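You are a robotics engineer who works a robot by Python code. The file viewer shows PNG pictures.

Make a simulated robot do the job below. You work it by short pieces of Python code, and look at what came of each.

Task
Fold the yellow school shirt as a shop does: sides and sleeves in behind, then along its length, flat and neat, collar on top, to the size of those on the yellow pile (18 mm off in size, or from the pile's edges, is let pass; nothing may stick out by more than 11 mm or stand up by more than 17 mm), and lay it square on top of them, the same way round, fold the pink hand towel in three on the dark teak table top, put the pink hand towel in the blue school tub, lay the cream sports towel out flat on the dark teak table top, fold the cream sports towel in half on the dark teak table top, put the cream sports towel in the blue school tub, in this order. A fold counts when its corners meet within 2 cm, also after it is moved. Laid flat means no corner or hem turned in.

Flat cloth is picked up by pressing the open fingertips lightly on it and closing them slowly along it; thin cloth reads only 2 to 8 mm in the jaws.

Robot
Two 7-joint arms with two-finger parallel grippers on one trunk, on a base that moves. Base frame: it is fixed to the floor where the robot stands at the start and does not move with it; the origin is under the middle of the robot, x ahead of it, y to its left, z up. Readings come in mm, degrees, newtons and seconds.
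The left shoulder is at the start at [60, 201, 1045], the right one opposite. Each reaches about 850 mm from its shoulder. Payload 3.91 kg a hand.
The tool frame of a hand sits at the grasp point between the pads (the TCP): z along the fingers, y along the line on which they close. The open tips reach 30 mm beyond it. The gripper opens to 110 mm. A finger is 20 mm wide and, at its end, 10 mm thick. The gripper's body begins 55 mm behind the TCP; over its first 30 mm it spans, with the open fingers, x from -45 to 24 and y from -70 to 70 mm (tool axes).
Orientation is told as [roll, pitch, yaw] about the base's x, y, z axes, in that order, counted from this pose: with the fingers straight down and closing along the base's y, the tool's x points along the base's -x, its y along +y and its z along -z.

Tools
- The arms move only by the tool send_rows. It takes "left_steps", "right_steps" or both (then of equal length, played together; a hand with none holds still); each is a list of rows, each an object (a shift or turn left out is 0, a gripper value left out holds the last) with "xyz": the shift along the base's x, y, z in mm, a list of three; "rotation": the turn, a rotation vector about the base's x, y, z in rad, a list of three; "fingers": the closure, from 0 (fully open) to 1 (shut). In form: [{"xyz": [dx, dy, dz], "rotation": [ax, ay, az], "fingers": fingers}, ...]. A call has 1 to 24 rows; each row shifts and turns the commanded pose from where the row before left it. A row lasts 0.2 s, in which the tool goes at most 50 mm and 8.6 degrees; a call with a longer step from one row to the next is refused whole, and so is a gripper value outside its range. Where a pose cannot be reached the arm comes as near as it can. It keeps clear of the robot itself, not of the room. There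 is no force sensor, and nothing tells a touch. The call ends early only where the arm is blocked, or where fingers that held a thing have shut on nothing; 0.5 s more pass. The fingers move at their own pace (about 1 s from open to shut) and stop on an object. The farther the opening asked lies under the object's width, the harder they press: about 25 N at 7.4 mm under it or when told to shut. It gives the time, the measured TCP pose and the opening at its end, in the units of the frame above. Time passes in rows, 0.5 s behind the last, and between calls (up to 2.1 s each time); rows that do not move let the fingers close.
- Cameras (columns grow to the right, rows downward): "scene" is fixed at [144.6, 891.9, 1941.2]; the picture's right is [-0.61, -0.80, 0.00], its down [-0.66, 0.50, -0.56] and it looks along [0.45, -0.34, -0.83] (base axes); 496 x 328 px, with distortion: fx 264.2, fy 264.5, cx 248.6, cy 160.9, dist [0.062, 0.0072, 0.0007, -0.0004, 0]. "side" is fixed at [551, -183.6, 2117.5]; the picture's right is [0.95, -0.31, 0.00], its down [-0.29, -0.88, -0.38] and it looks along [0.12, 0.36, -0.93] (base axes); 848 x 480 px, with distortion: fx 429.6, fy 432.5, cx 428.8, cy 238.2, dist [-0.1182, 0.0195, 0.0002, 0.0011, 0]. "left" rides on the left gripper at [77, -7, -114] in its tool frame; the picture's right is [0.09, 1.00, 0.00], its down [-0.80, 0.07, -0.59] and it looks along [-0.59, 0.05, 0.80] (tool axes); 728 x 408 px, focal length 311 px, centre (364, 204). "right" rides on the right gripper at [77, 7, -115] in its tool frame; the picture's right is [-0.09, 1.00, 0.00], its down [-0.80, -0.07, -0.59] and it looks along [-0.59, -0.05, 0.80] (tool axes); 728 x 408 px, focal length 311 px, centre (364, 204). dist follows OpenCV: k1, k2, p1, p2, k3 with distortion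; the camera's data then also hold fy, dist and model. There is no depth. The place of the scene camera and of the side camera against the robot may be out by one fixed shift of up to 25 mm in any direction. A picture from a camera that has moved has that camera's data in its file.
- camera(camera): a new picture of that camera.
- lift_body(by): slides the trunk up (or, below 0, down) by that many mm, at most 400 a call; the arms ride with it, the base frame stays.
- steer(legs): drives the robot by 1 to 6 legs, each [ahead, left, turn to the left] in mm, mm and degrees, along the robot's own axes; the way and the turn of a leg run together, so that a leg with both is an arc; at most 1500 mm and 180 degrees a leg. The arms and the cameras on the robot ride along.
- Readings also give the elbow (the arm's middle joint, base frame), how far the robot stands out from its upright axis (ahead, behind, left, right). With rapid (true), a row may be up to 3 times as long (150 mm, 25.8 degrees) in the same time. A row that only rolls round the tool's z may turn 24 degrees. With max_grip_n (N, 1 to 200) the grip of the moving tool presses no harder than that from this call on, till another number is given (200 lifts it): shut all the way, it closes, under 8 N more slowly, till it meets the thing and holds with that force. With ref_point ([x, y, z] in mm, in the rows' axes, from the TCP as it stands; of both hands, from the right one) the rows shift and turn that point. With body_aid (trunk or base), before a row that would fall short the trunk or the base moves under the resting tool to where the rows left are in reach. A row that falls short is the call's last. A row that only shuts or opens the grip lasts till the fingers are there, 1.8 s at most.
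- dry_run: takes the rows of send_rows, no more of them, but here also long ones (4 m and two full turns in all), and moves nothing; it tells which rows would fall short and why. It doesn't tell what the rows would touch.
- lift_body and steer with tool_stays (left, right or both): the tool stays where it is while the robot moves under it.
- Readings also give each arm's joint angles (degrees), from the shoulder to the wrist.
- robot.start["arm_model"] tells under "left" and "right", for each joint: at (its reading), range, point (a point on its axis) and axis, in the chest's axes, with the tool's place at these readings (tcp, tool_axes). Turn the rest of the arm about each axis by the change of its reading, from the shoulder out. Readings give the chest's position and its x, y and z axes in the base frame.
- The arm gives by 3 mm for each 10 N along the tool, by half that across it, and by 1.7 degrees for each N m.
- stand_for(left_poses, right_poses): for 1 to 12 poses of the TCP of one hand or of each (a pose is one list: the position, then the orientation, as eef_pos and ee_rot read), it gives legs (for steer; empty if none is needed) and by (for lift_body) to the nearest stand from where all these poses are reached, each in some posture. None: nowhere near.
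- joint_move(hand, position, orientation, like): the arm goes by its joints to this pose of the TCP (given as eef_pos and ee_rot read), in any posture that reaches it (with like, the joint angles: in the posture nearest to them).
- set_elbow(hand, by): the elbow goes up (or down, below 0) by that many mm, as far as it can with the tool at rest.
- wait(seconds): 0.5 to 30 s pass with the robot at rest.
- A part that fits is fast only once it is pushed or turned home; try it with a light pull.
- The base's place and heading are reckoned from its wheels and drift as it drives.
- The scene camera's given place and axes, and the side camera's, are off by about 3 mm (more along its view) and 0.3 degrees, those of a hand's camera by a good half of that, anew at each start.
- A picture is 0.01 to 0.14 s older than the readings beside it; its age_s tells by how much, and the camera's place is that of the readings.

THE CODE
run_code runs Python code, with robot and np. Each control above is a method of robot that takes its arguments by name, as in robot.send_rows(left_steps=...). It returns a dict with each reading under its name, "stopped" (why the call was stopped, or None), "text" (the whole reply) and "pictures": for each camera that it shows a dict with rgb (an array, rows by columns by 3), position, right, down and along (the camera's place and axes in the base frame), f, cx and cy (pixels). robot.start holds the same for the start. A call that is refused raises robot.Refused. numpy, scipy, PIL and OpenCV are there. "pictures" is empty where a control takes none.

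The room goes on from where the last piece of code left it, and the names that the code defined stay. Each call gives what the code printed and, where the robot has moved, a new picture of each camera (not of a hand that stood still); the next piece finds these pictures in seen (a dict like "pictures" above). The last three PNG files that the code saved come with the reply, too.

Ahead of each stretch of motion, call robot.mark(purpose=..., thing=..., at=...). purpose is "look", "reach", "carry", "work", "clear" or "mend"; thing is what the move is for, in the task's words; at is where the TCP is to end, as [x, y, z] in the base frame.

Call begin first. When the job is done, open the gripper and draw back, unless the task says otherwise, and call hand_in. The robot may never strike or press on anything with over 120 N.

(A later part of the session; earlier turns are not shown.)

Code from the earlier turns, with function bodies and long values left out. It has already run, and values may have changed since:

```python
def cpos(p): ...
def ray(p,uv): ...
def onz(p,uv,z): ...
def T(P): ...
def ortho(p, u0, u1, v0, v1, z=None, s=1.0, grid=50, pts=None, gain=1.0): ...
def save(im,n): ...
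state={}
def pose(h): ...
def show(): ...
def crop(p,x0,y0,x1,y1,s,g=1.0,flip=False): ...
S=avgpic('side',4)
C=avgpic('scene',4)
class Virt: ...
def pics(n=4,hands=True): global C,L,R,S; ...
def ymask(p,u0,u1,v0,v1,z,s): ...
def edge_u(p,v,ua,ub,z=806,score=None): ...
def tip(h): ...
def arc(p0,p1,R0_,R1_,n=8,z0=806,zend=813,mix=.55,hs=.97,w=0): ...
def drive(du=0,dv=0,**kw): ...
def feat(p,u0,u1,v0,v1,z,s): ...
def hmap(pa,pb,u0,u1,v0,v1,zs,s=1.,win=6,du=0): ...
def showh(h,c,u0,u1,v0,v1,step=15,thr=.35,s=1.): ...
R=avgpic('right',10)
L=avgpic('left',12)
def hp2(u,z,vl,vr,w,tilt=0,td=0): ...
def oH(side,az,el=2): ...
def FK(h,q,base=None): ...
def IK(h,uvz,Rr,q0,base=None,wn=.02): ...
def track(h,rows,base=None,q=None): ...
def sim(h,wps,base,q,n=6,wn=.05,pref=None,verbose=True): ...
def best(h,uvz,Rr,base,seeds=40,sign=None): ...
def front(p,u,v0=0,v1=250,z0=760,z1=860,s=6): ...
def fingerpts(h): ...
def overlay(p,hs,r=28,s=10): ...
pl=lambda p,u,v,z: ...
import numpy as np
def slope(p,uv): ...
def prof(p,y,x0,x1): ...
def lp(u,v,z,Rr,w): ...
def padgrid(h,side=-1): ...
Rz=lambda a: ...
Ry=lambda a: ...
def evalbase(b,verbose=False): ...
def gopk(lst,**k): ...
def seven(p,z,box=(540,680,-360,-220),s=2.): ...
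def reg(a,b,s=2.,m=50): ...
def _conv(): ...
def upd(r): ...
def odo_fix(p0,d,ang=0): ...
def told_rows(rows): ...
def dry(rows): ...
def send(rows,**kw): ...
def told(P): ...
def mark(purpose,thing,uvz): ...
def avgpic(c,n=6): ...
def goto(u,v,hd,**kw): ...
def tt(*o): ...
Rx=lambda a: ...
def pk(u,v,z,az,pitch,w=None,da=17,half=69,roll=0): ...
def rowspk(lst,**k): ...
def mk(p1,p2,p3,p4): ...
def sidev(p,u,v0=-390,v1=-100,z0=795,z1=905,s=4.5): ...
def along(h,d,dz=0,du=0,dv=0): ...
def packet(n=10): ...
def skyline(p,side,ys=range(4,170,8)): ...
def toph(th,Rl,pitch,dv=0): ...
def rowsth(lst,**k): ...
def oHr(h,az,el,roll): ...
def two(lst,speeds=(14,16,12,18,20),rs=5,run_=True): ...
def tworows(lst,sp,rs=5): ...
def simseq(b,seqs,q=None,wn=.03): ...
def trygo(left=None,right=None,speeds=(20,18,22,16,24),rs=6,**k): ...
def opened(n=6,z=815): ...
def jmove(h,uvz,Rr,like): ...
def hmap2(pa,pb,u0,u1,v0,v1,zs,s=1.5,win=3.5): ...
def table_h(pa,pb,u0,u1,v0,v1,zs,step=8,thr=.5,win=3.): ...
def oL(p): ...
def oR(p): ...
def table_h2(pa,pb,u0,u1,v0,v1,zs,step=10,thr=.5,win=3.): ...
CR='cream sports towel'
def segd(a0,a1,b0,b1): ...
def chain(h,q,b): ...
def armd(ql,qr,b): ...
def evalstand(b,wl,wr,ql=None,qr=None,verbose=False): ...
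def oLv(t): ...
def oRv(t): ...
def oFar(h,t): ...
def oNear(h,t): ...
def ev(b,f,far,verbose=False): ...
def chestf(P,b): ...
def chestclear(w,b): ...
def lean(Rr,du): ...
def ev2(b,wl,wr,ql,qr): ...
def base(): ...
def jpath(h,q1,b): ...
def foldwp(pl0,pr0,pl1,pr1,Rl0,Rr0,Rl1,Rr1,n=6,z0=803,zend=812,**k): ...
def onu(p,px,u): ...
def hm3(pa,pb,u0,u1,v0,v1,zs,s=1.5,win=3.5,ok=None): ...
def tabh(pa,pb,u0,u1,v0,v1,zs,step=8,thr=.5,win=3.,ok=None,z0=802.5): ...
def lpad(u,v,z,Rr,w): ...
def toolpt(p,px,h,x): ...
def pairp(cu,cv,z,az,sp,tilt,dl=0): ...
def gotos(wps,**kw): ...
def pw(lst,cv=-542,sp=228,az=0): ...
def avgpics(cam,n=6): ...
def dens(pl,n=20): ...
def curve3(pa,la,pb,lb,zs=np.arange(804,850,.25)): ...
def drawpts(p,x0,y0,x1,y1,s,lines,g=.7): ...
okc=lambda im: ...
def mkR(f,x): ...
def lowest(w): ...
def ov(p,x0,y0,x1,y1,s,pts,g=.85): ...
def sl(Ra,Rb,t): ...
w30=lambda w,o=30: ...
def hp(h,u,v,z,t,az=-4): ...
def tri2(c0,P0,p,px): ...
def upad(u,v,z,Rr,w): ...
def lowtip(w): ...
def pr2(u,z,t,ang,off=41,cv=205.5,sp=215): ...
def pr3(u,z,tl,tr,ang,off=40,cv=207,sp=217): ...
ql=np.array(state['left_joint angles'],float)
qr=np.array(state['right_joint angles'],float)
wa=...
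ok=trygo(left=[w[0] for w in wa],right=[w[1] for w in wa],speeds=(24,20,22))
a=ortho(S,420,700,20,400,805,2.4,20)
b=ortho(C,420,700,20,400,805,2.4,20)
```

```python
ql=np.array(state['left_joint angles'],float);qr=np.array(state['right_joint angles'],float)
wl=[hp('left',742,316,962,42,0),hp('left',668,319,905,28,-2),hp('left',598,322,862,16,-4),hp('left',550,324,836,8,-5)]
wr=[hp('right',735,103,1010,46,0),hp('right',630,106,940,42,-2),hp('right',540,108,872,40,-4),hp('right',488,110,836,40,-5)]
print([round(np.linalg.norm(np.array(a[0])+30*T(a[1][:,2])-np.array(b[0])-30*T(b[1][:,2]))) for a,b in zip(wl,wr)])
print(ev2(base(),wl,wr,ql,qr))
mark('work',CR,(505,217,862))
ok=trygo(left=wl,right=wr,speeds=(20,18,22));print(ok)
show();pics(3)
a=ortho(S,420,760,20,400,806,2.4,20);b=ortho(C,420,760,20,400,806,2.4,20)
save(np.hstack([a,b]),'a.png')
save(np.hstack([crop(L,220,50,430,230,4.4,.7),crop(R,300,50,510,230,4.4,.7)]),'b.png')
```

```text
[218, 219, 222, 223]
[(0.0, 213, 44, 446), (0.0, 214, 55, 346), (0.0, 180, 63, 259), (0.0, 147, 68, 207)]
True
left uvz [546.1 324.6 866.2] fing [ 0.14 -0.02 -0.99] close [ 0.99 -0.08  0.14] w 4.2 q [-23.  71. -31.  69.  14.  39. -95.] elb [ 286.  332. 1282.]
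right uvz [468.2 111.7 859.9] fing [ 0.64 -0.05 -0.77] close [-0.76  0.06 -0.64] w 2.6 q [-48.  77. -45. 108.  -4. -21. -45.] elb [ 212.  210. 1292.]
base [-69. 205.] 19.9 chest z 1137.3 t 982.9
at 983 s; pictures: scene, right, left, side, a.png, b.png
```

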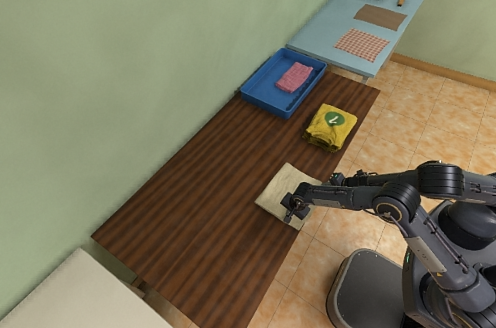

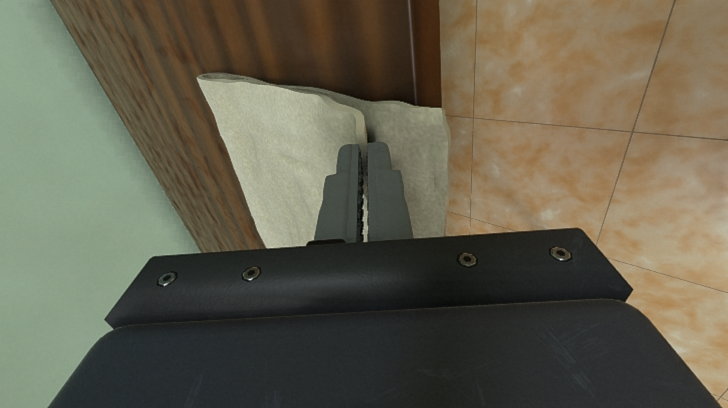

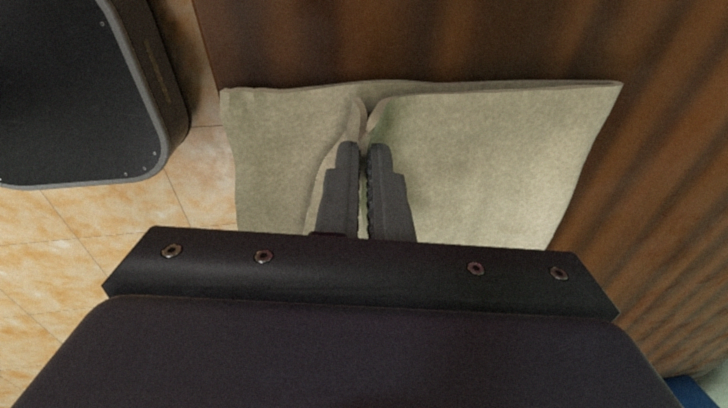

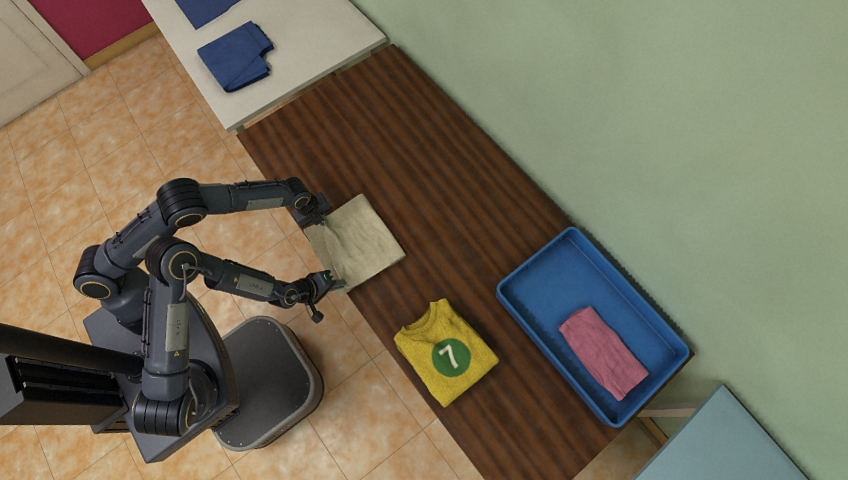

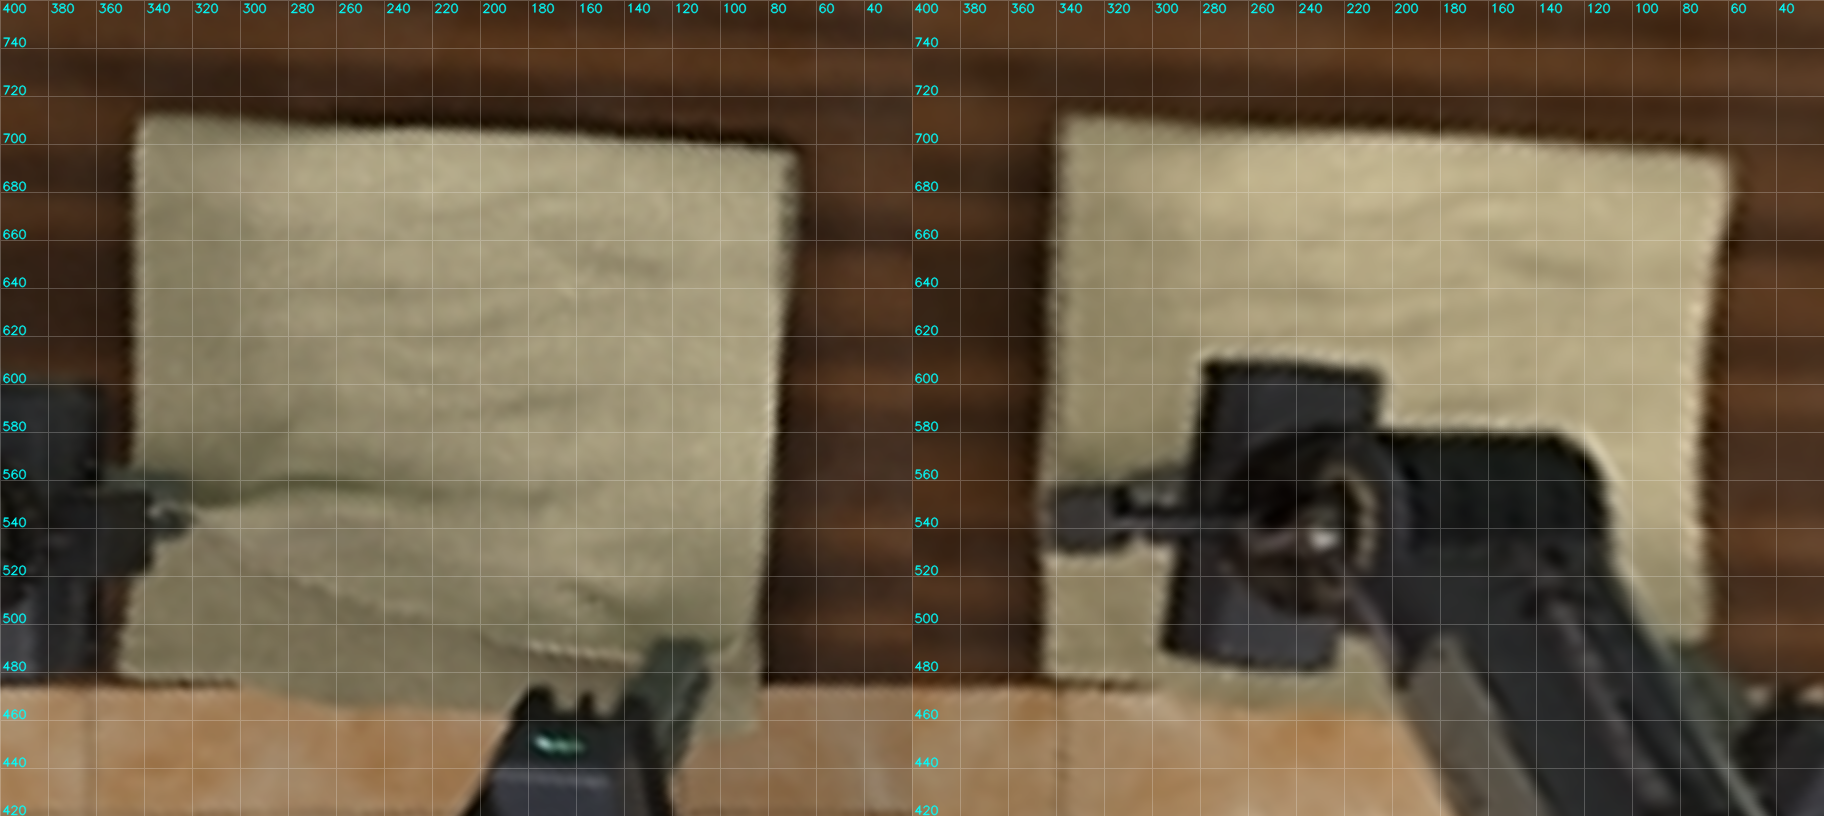

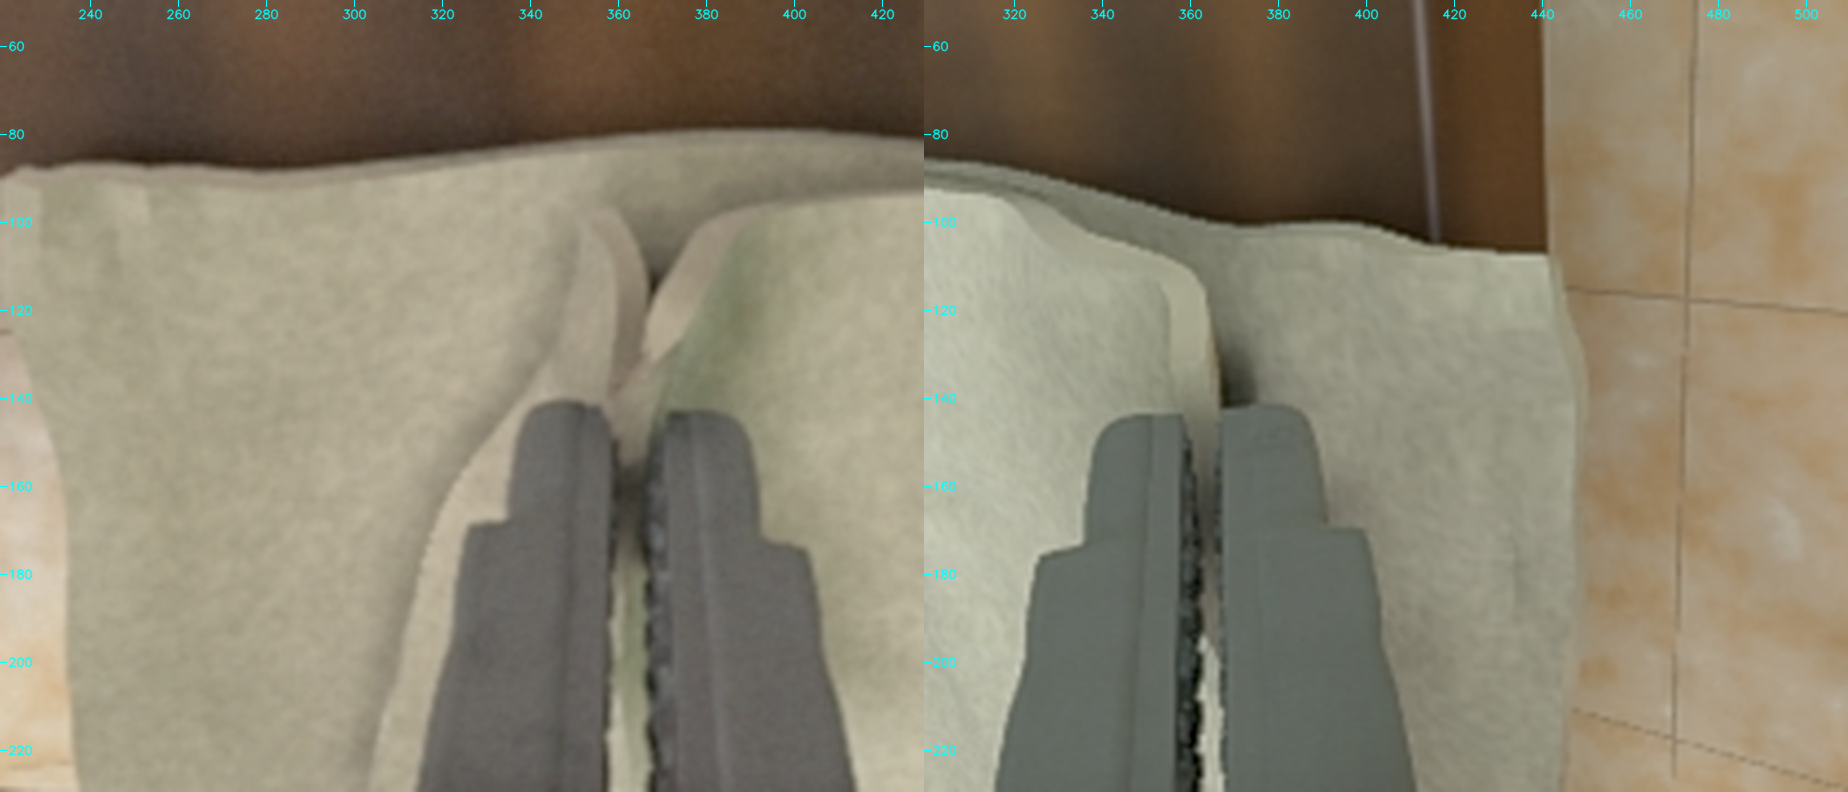

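```python
def toolz(p,px,h,z):
    c=cpos(p);v=ray(p,px)[0];P,Rr=pose(h);cl=Rr.T@(c-P);vl=Rr.T@v;return (cl+vl*(z-cl[2])/vl[2]).round(1)
print('right side hem',toolz(R,(361,112),'right',30),toolz(R,(361,112),'right',33),'finger',toolz(R,(361,144),'right',30))
print('left side hem',[toolz(L,px,'left',z) for px,z in(((362,135),22),((366,115),35),((385,100),45),((352,97),55))])
for z in(795,800,805): print(z,'BR',T(onz(R,(441,107),z)).round(1),T(onz(R,(449,140),z)).round(1),T(onz(R,(447,190),z)).round(1),'side',T(onz(R,(410,104),805)).round(1))
print('BR S',tt((R,(441,107)),(S,(342,294))))
print('BL',T(onz(L,(219,92),805)).round(1),[T(onz(L,px,805)).round(1).tolist() for px in((226,130),(234,165),(236,220),(290,90),(350,84),(400,81))])
print('edge L',[T(onz(L,px,802)).round(1).tolist() for px in((193,0),(215,80))],'R',[T(onz(R,px,802)).round(1).tolist() for px in((409,10),(416,100))])
print('top side L',[T(onz(L,px,810)).round(1).tolist() for px in((430,94),(500,91),(600,86))],[T(onz(L,px,805)).round(1).tolist() for px in((430,83),(500,80))])
```

```text
right side hem [25.3  1.4 30. ] [24.3  1.3 33. ] finger [ 8.9 -0.1 30. ]
left side hem [array([16.1, -2.5, 22. ]), array([21., -1., 35.]), array([26. ,  8.3, 45. ]), array([22.8, -8.7, 55. ])]
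795 BR [464.9  94.5 795. ] [460.3 112.4 795. ] [461.7 145.3 795. ] side [477.5  90.6 805. ]
800 BR [462.1  92.6 800. ] [457.7 110.  800. ] [459.  141.8 800. ] side [477.5  90.6 805. ]
805 BR [459.4  90.8 805. ] [455.1 107.6 805. ] [456.4 138.3 805. ] side [477.5  90.6 805. ]
BR S (array([462.3,  91.3, 799.3]), [1.5, 1.5])
BL [478.2 350.9 805. ] [[476.3, 329.9, 805.0], [475.2, 307.5, 805.0], [466.3, 265.0, 805.0], [514.5, 350.5, 805.0], [546.7, 352.5, 805.0], [574.4, 353.1, 805.0]]
edge L [[477.0, 390.8, 802.0], [476.9, 356.1, 802.0]] R [[476.5, 48.4, 802.0], [475.6, 89.3, 802.0]]
top side L [[590.7, 346.9, 810.0], [632.1, 347.0, 810.0], [694.8, 347.4, 810.0]] [[591.7, 351.4, 805.0], [633.3, 351.6, 805.0]]
at 983 s; pictures: none, as the robot has not moved
```

```python
ql=np.array(state['left_joint angles'],float);qr=np.array(state['right_joint angles'],float)
wl=[hp('left',538,326,847,3,-5),hp('left',524,327,843,-3,-5),hp('left',529,327,827,-3,-5),hp('left',537,327,813,0,-5)]
wr=[hp('right',480,113,834,40,-5),hp('right',472,115,828,39,-5),hp('right',469,116,820,38,-5),hp('right',467,116.5,813,38,-5)]
print(ev2(base(),wl,wr,ql,qr))
mark('work',CR,(492,222,840))
ok=trygo(left=wl,right=wr,speeds=(9,8,10),rs=4);print(ok)
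show();pics(3)
save(np.hstack([crop(L,220,50,430,230,4.4,.7),crop(R,300,50,510,230,4.4,.7)]),'b.png')
a=ortho(S,420,760,20,400,808,2.4,20);b=ortho(L,440,620,260,400,809,4.5,20)
save(np.hstack([a[:810],b[:810]]),'a.png')
```

```text
[(0.0, 134, 66, 198), (0.0, 135, 62, 192), (0.0, 138, 60, 191), (0.0, 135, 60, 189)]
True
left uvz [536.5 327.8 844.2] fing [-0.01  0.   -1.  ] close [ 1.   -0.08 -0.01] w 4.2 q [-21.  76. -32.  62.  14.  50. -94.] elb [ 297.  330. 1253.]
right uvz [448.1 118.1 837. ] fing [ 0.61 -0.05 -0.79] close [-0.78  0.07 -0.62] w 2.6 q [-48.  80. -43. 110.  -2. -22. -44.] elb [ 212.  221. 1277.]
base [-69. 205.] 20.0 chest z 1136.6 t 985.7
at 986 s; pictures: scene, right, left, side, b.png, a.png
```

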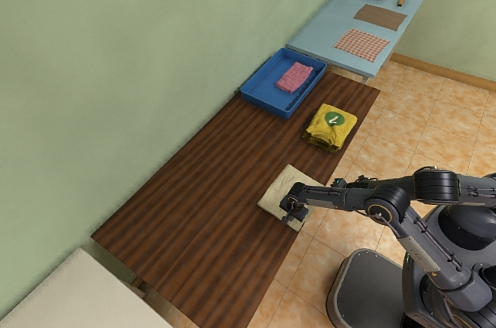

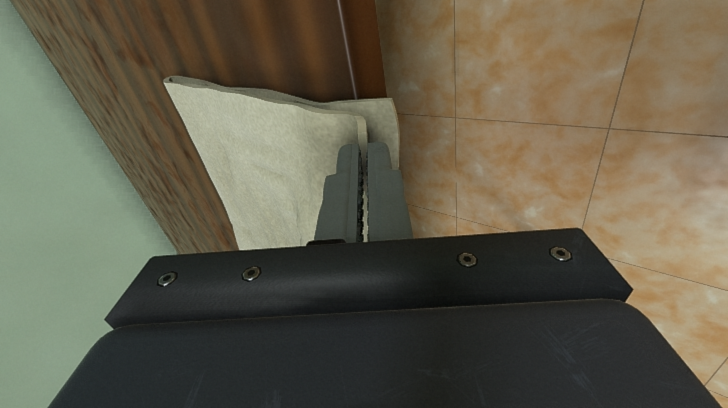

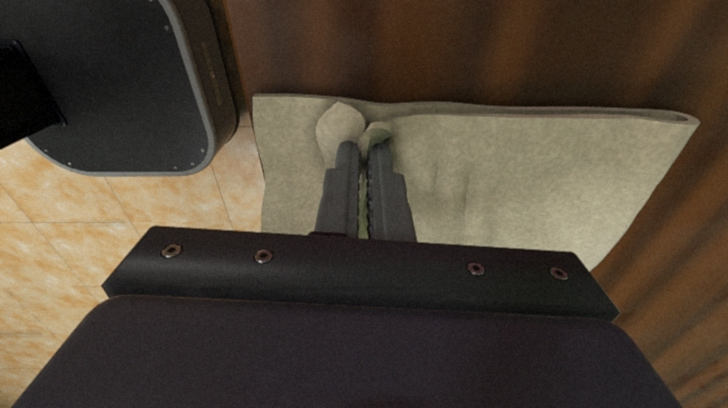

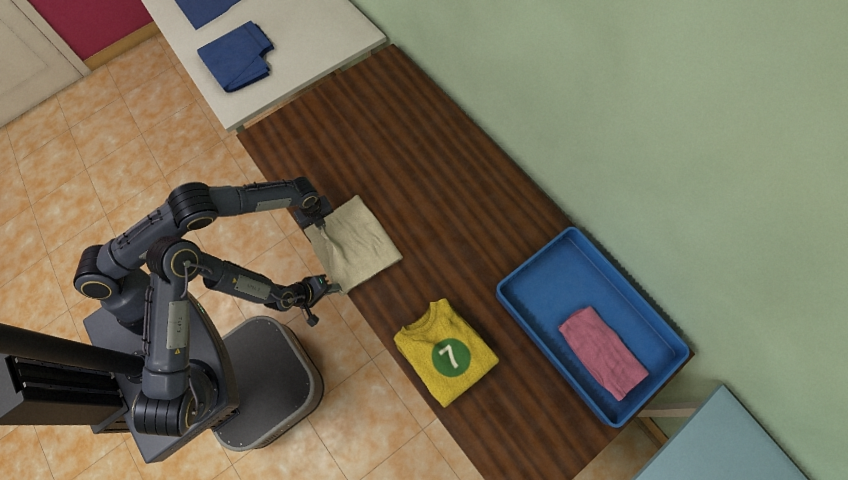

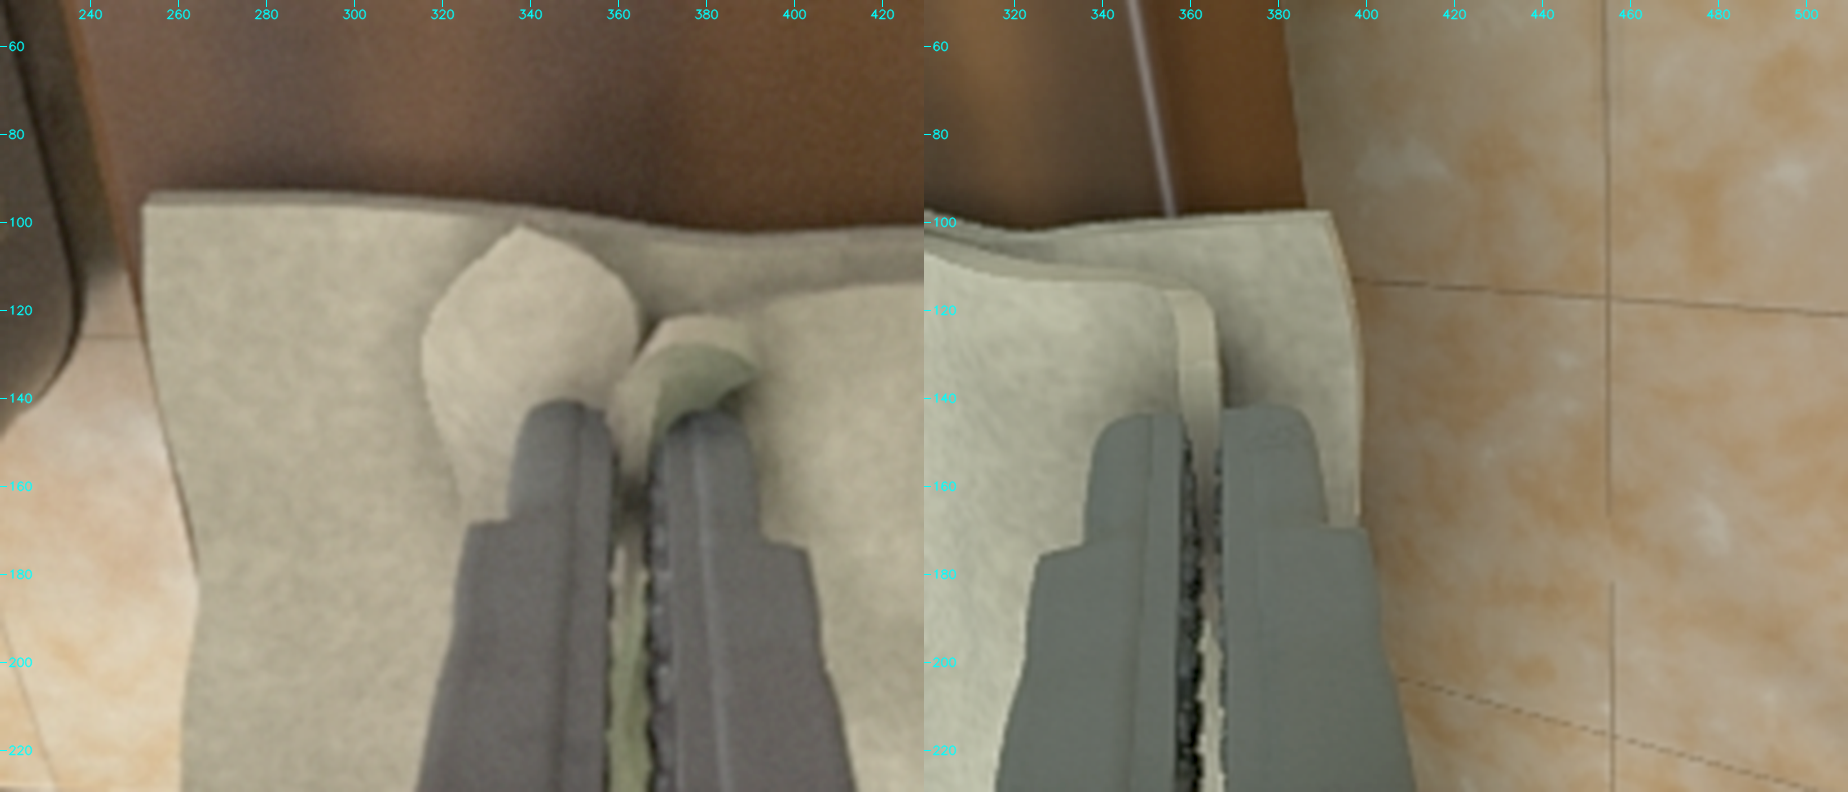

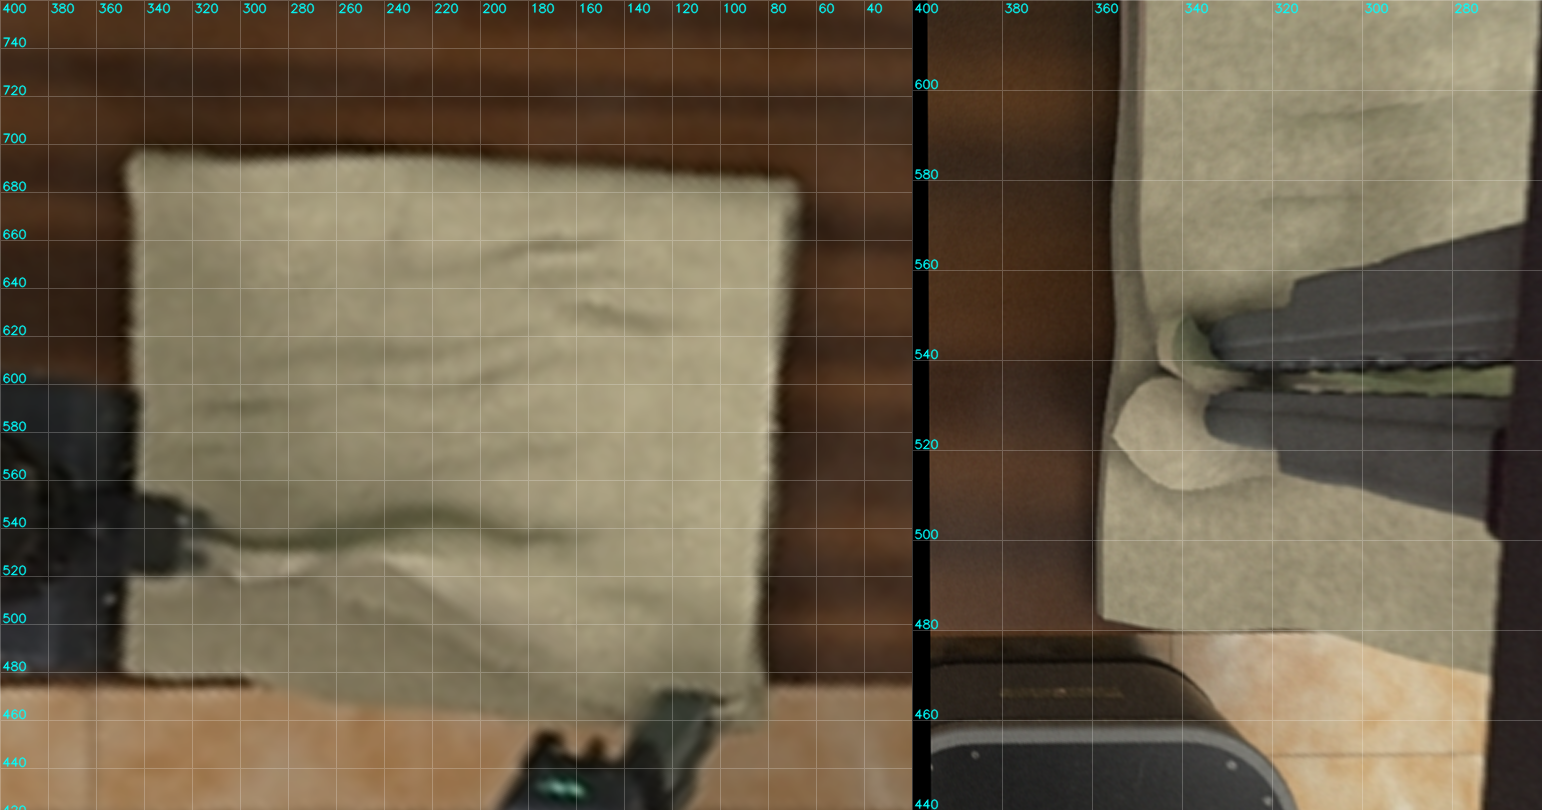

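```python
mark('work',CR,(512,329,840))
wl=[w30(hp('left',531,327.5,810.5,0,-5),14),w30(hp('left',522,328.3,809.5,0,-5),34),w30(hp('left',513,329,809,0,-5),54)]
ok=trygo(left=wl,speeds=(4,3.5),rs=4);print(ok)
show();pics(3)
save(np.hstack([crop(L,220,50,430,230,4.4,.7),crop(R,300,50,510,230,4.4,.7)]),'b.png')
a=ortho(S,420,760,20,400,808,2.4,20);b=ortho(L,440,620,260,400,809,4.5,20)
save(np.hstack([a[:810],b[:810]]),'a.png')
```

```text
True
left uvz [512.7 329.1 839.5] fing [ 0.  0. -1.] close [ 1.   -0.08  0.  ] w 54.3 q [-22.  74. -31.  70.  14.  44. -95.] elb [ 291.  328. 1268.]
right uvz [448.1 117.8 837.5] fing [ 0.61 -0.05 -0.79] close [-0.78  0.07 -0.62] w 2.6 q [-48.  80. -43. 110.  -3. -22. -44.] elb [ 212.  221. 1277.]
base [-69. 205.] 19.9 chest z 1136.6 t 987.6
at 988 s; pictures: scene, left, side, b.png, a.png
```

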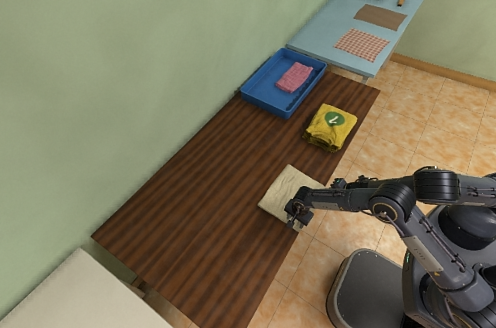

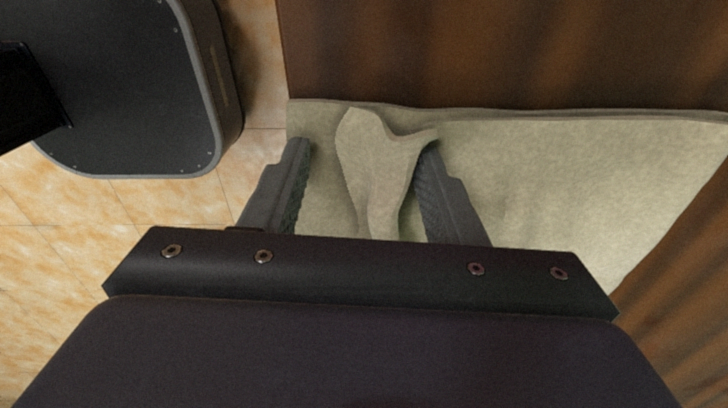

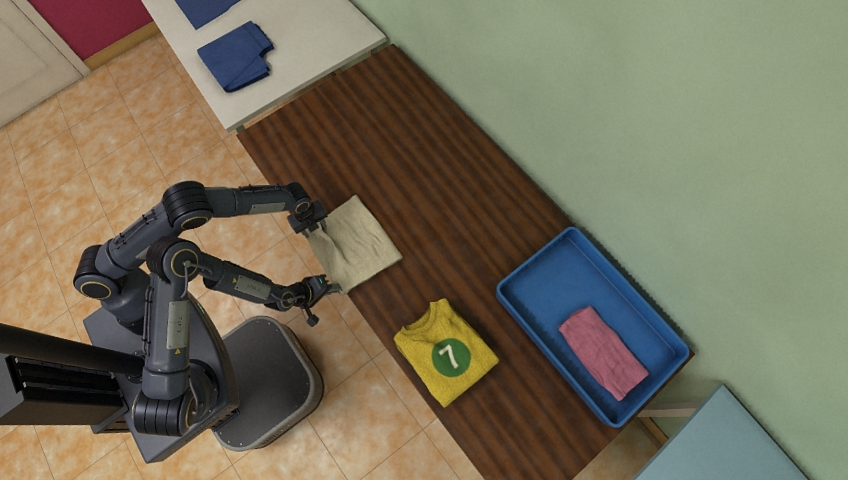

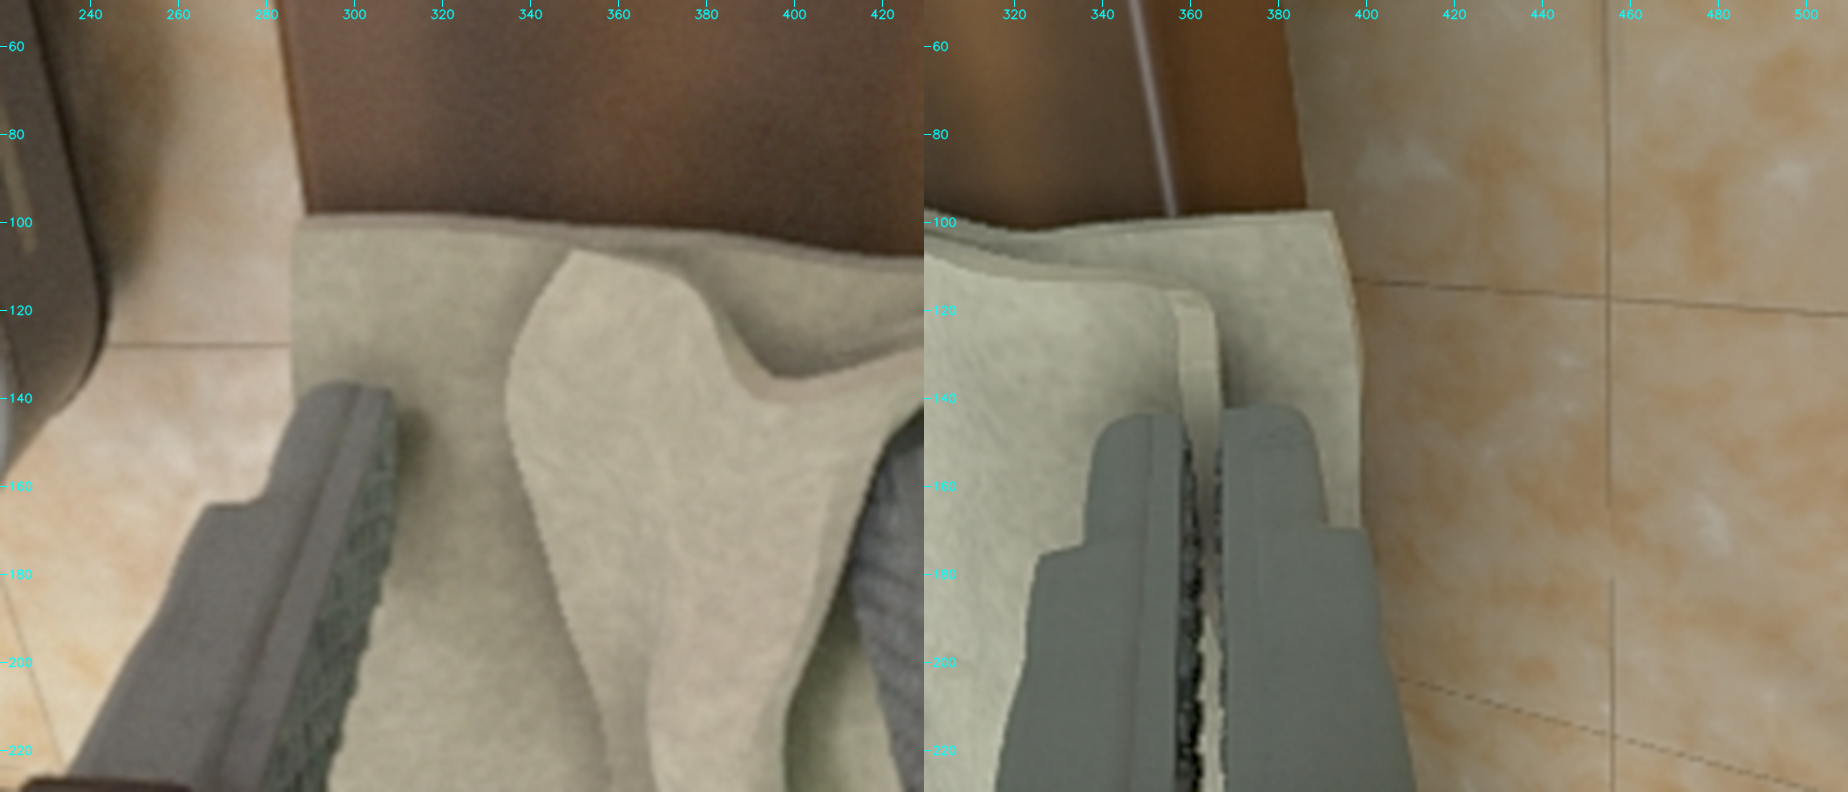

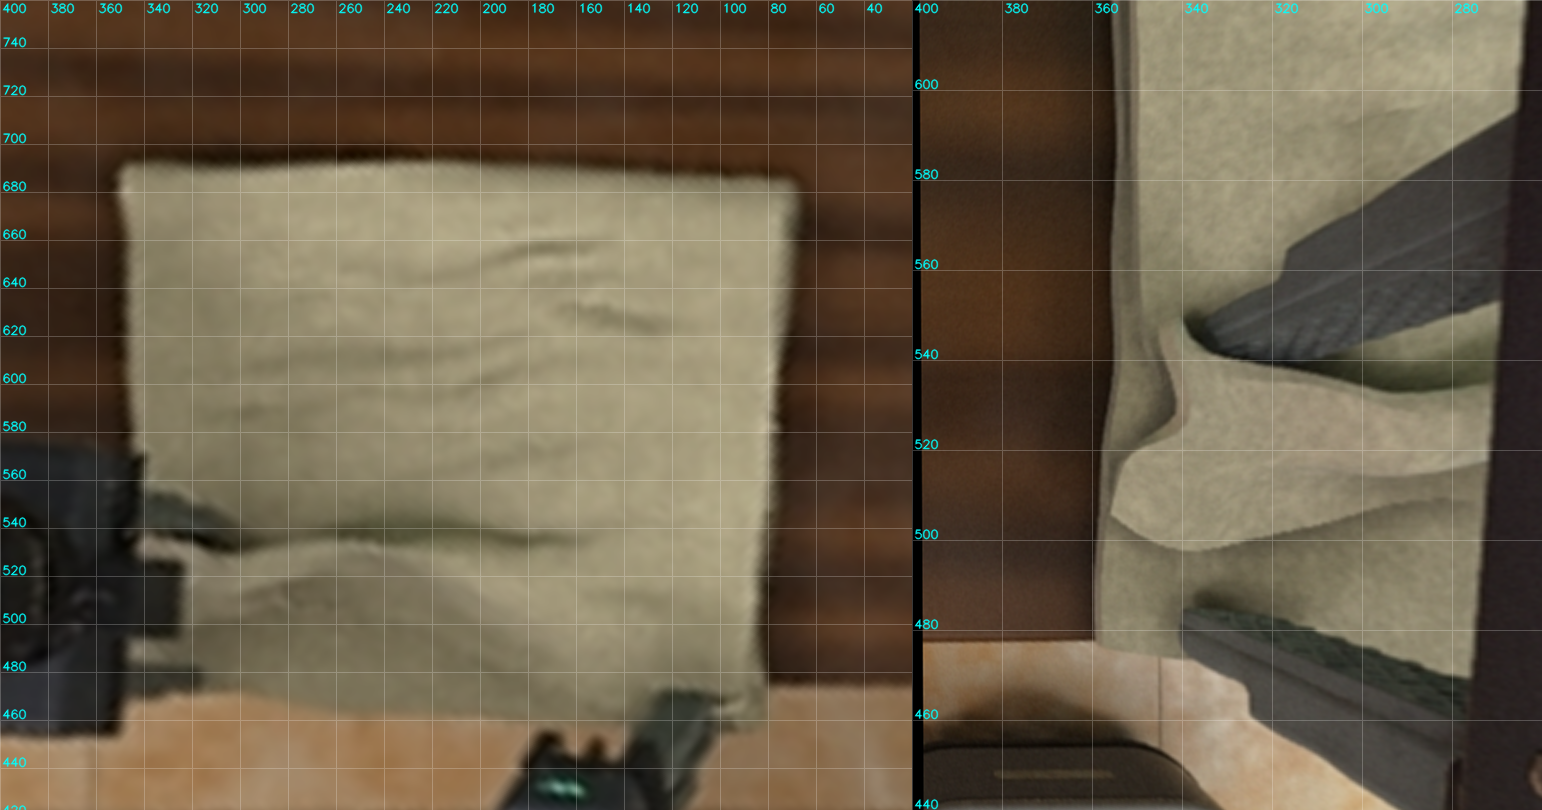

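```python
ql=np.array(state['left_joint angles'],float);qr=np.array(state['right_joint angles'],float)
for b in(base(),(-110,205,1135,.5),(-140,205,1135,.5)):
  for tl,tr,al,ar in((33,38,-5,-5),(28,30,-5,-5),(30,30,-5,3),(24,24,-4,0),(40,40,-3,0)):
    Rl=oH('left',al,90-tl);Rr=oH('right',ar,90-tr)
    wl=[upad(520,329,825,Rl,44),upad(500,329,809,Rl,44),upad(477,329,807,Rl,40),upad(473,329,808,Rl,0)]
    wr=[hp('right',467,116.5,813,38,-5),upad(470,116,815,Rr,44),upad(477,116,807,Rr,40),upad(473,116,808,Rr,0)]
    print(b[0],tl,tr,al,ar,ev2(b,wl,wr,ql,qr))
for z in(809,815,822,830):print(z,[T(onz(L,px,z)).round().tolist() for px in((350,107),(335,137),(345,180),(357,220),(397,137),(412,170),(398,215))])
print([T(onz(L,px,805.5)).round(1).tolist() for px in((288,101),(287,135),(360,104))])
```

```text
-68.5069604265694 33 38 -5 -5 [(0.0, 145, 101, 189), (0.0, 135, 104, 174), (0.0, 136, 108, 183), (0.0, 143, 107, 195)]
-68.5069604265694 28 30 -5 -5 [(0.0, 143, 99, 189), (0.0, 175, 102, 191), (0.0, 176, 105, 200), (0.0, 184, 103, 213)]
-68.5069604265694 30 30 -5 3 [(0.0, 144, 100, 189), (0.0, 194, 103, 193), (0.0, 194, 106, 202), (0.0, 204, 104, 215)]
-68.5069604265694 24 24 -4 0 [(0.0, 136, 96, 189), (0.0, 215, 99, 204), (0.0, 215, 102, 212), (0.0, 213, 100, 227)]
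-68.5069604265694 40 40 -3 0 [(0.0, 132, 104, 189), (0.0, 123, 107, 172), (0.0, 121, 109, 181), (0.0, 131, 108, 192)]
-110 33 38 -5 -5 [(0.0, 163, 92, 230), (0.0, 154, 95, 216), (0.0, 156, 100, 224), (0.0, 163, 98, 236)]
-110 28 30 -5 -5 [(0.0, 159, 89, 230), (0.0, 193, 93, 232), (0.0, 195, 96, 241), (0.0, 203, 94, 255)]
-110 30 30 -5 3 [(0.0, 161, 90, 230), (0.0, 219, 94, 235), (0.0, 217, 97, 244), (0.0, 215, 95, 257)]
-110 24 24 -4 0 [(0.0, 150, 86, 230), (0.0, 217, 90, 245), (0.0, 215, 93, 254), (0.0, 213, 91, 268)]
-110 40 40 -3 0 [(0.0, 152, 95, 230), (0.0, 146, 98, 214), (0.0, 146, 101, 222), (0.0, 154, 100, 234)]
-140 33 38 -5 -5 [(0.0, 176, 85, 260), (0.0, 168, 89, 246), (0.0, 171, 93, 255), (0.0, 178, 91, 266)]
-140 28 30 -5 -5 [(0.0, 170, 81, 260), (0.0, 205, 85, 262), (0.0, 208, 89, 271), (0.0, 212, 87, 285)]
-140 30 30 -5 3 [(0.0, 173, 83, 260), (0.0, 219, 87, 265), (0.0, 217, 91, 274), (0.0, 215, 88, 287)]
-140 24 24 -4 0 [(0.0, 161, 78, 260), (0.0, 217, 82, 275), (0.0, 215, 86, 284), (0.0, 213, 83, 298)]
-140 40 40 -3 0 [(0.0, 168, 89, 260), (0.0, 163, 92, 244), (0.0, 164, 95, 252), (0.0, 172, 94, 264)]
809 [[506.0, 356.0, 809.0], [498.0, 341.0, 809.0], [502.0, 315.0, 809.0], [509.0, 287.0, 809.0], [529.0, 341.0, 809.0], [538.0, 322.0, 809.0], [533.0, 291.0, 809.0]]
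815 [[506.0, 358.0, 815.0], [499.0, 343.0, 815.0], [503.0, 319.0, 815.0], [509.0, 292.0, 815.0], [528.0, 343.0, 815.0], [537.0, 325.0, 815.0], [532.0, 296.0, 815.0]]
822 [[506.0, 360.0, 822.0], [499.0, 346.0, 822.0], [503.0, 323.0, 822.0], [509.0, 298.0, 822.0], [527.0, 346.0, 822.0], [536.0, 329.0, 822.0], [531.0, 301.0, 822.0]]
830 [[507.0, 363.0, 830.0], [500.0, 350.0, 830.0], [504.0, 328.0, 830.0], [509.0, 304.0, 830.0], [527.0, 350.0, 830.0], [534.0, 334.0, 830.0], [530.0, 308.0, 830.0]]
[[476.3, 357.2, 805.5], [473.4, 339.9, 805.5], [510.5, 355.9, 805.5]]
at 988 s; pictures: none, as the robot has not moved
```

```python
R8=oH('left',-5,90-8);R4=oH('left',-5,90-3);R12=oH('left',-5,90-12)
wl=[upad(543,327,826,R4,56),upad(539,327,842,R4,56),upad(525,328,838,R8,58),upad(520,329,820,R8,58),upad(511,330,812.5,R12,58),upad(498,331,810,R12,58)]
for w in wl: print(lowtip(w))
mark('work',CR,(463,333,834))
ok=trygo(left=wl,speeds=(8,7),rs=4);print(ok)
show();pics(3)
save(np.hstack([crop(L,280,50,490,230,4.4,.7),crop(R,300,50,510,230,4.4,.7)]),'b.png')
a=ortho(S,420,760,20,400,808,2.4,20);b=ortho(L,440,620,260,400,809,4.5,20)
save(np.hstack([a[:810],b[:810]]),'a.png')
```

```text
(array([488.2, 341.8, 823.1]), array([486.4, 321.9, 823.1]))
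(array([484.2, 341.8, 839.1]), array([482.4, 321.9, 839.1]))
(array([468.7, 343. , 829.9]), array([466.9, 323. , 829.9]))
(array([463.7, 344. , 811.9]), array([461.9, 324. , 811.9]))
(array([455.4, 344.9, 800.4]), array([453.6, 325. , 800.4]))
(array([442.4, 345.9, 797.9]), array([440.6, 326. , 797.9]))
True
left uvz [463.4 334.4 834.7] fing [ 0.21 -0.02 -0.98] close [ 0.97 -0.08  0.21] w 57.2 q [-24.  66. -28.  93.  15.  16. -97.] elb [ 271.  340. 1311.]
right uvz [448.1 117.9 837.5] fing [ 0.61 -0.05 -0.79] close [-0.78  0.07 -0.62] w 2.6 q [-48.  80. -43. 110.  -3. -22. -44.] elb [ 212.  221. 1277.]
base [-69. 205.] 19.9 chest z 1136.6 t 990.9
at 991 s; pictures: scene, left, side, b.png, a.png
```

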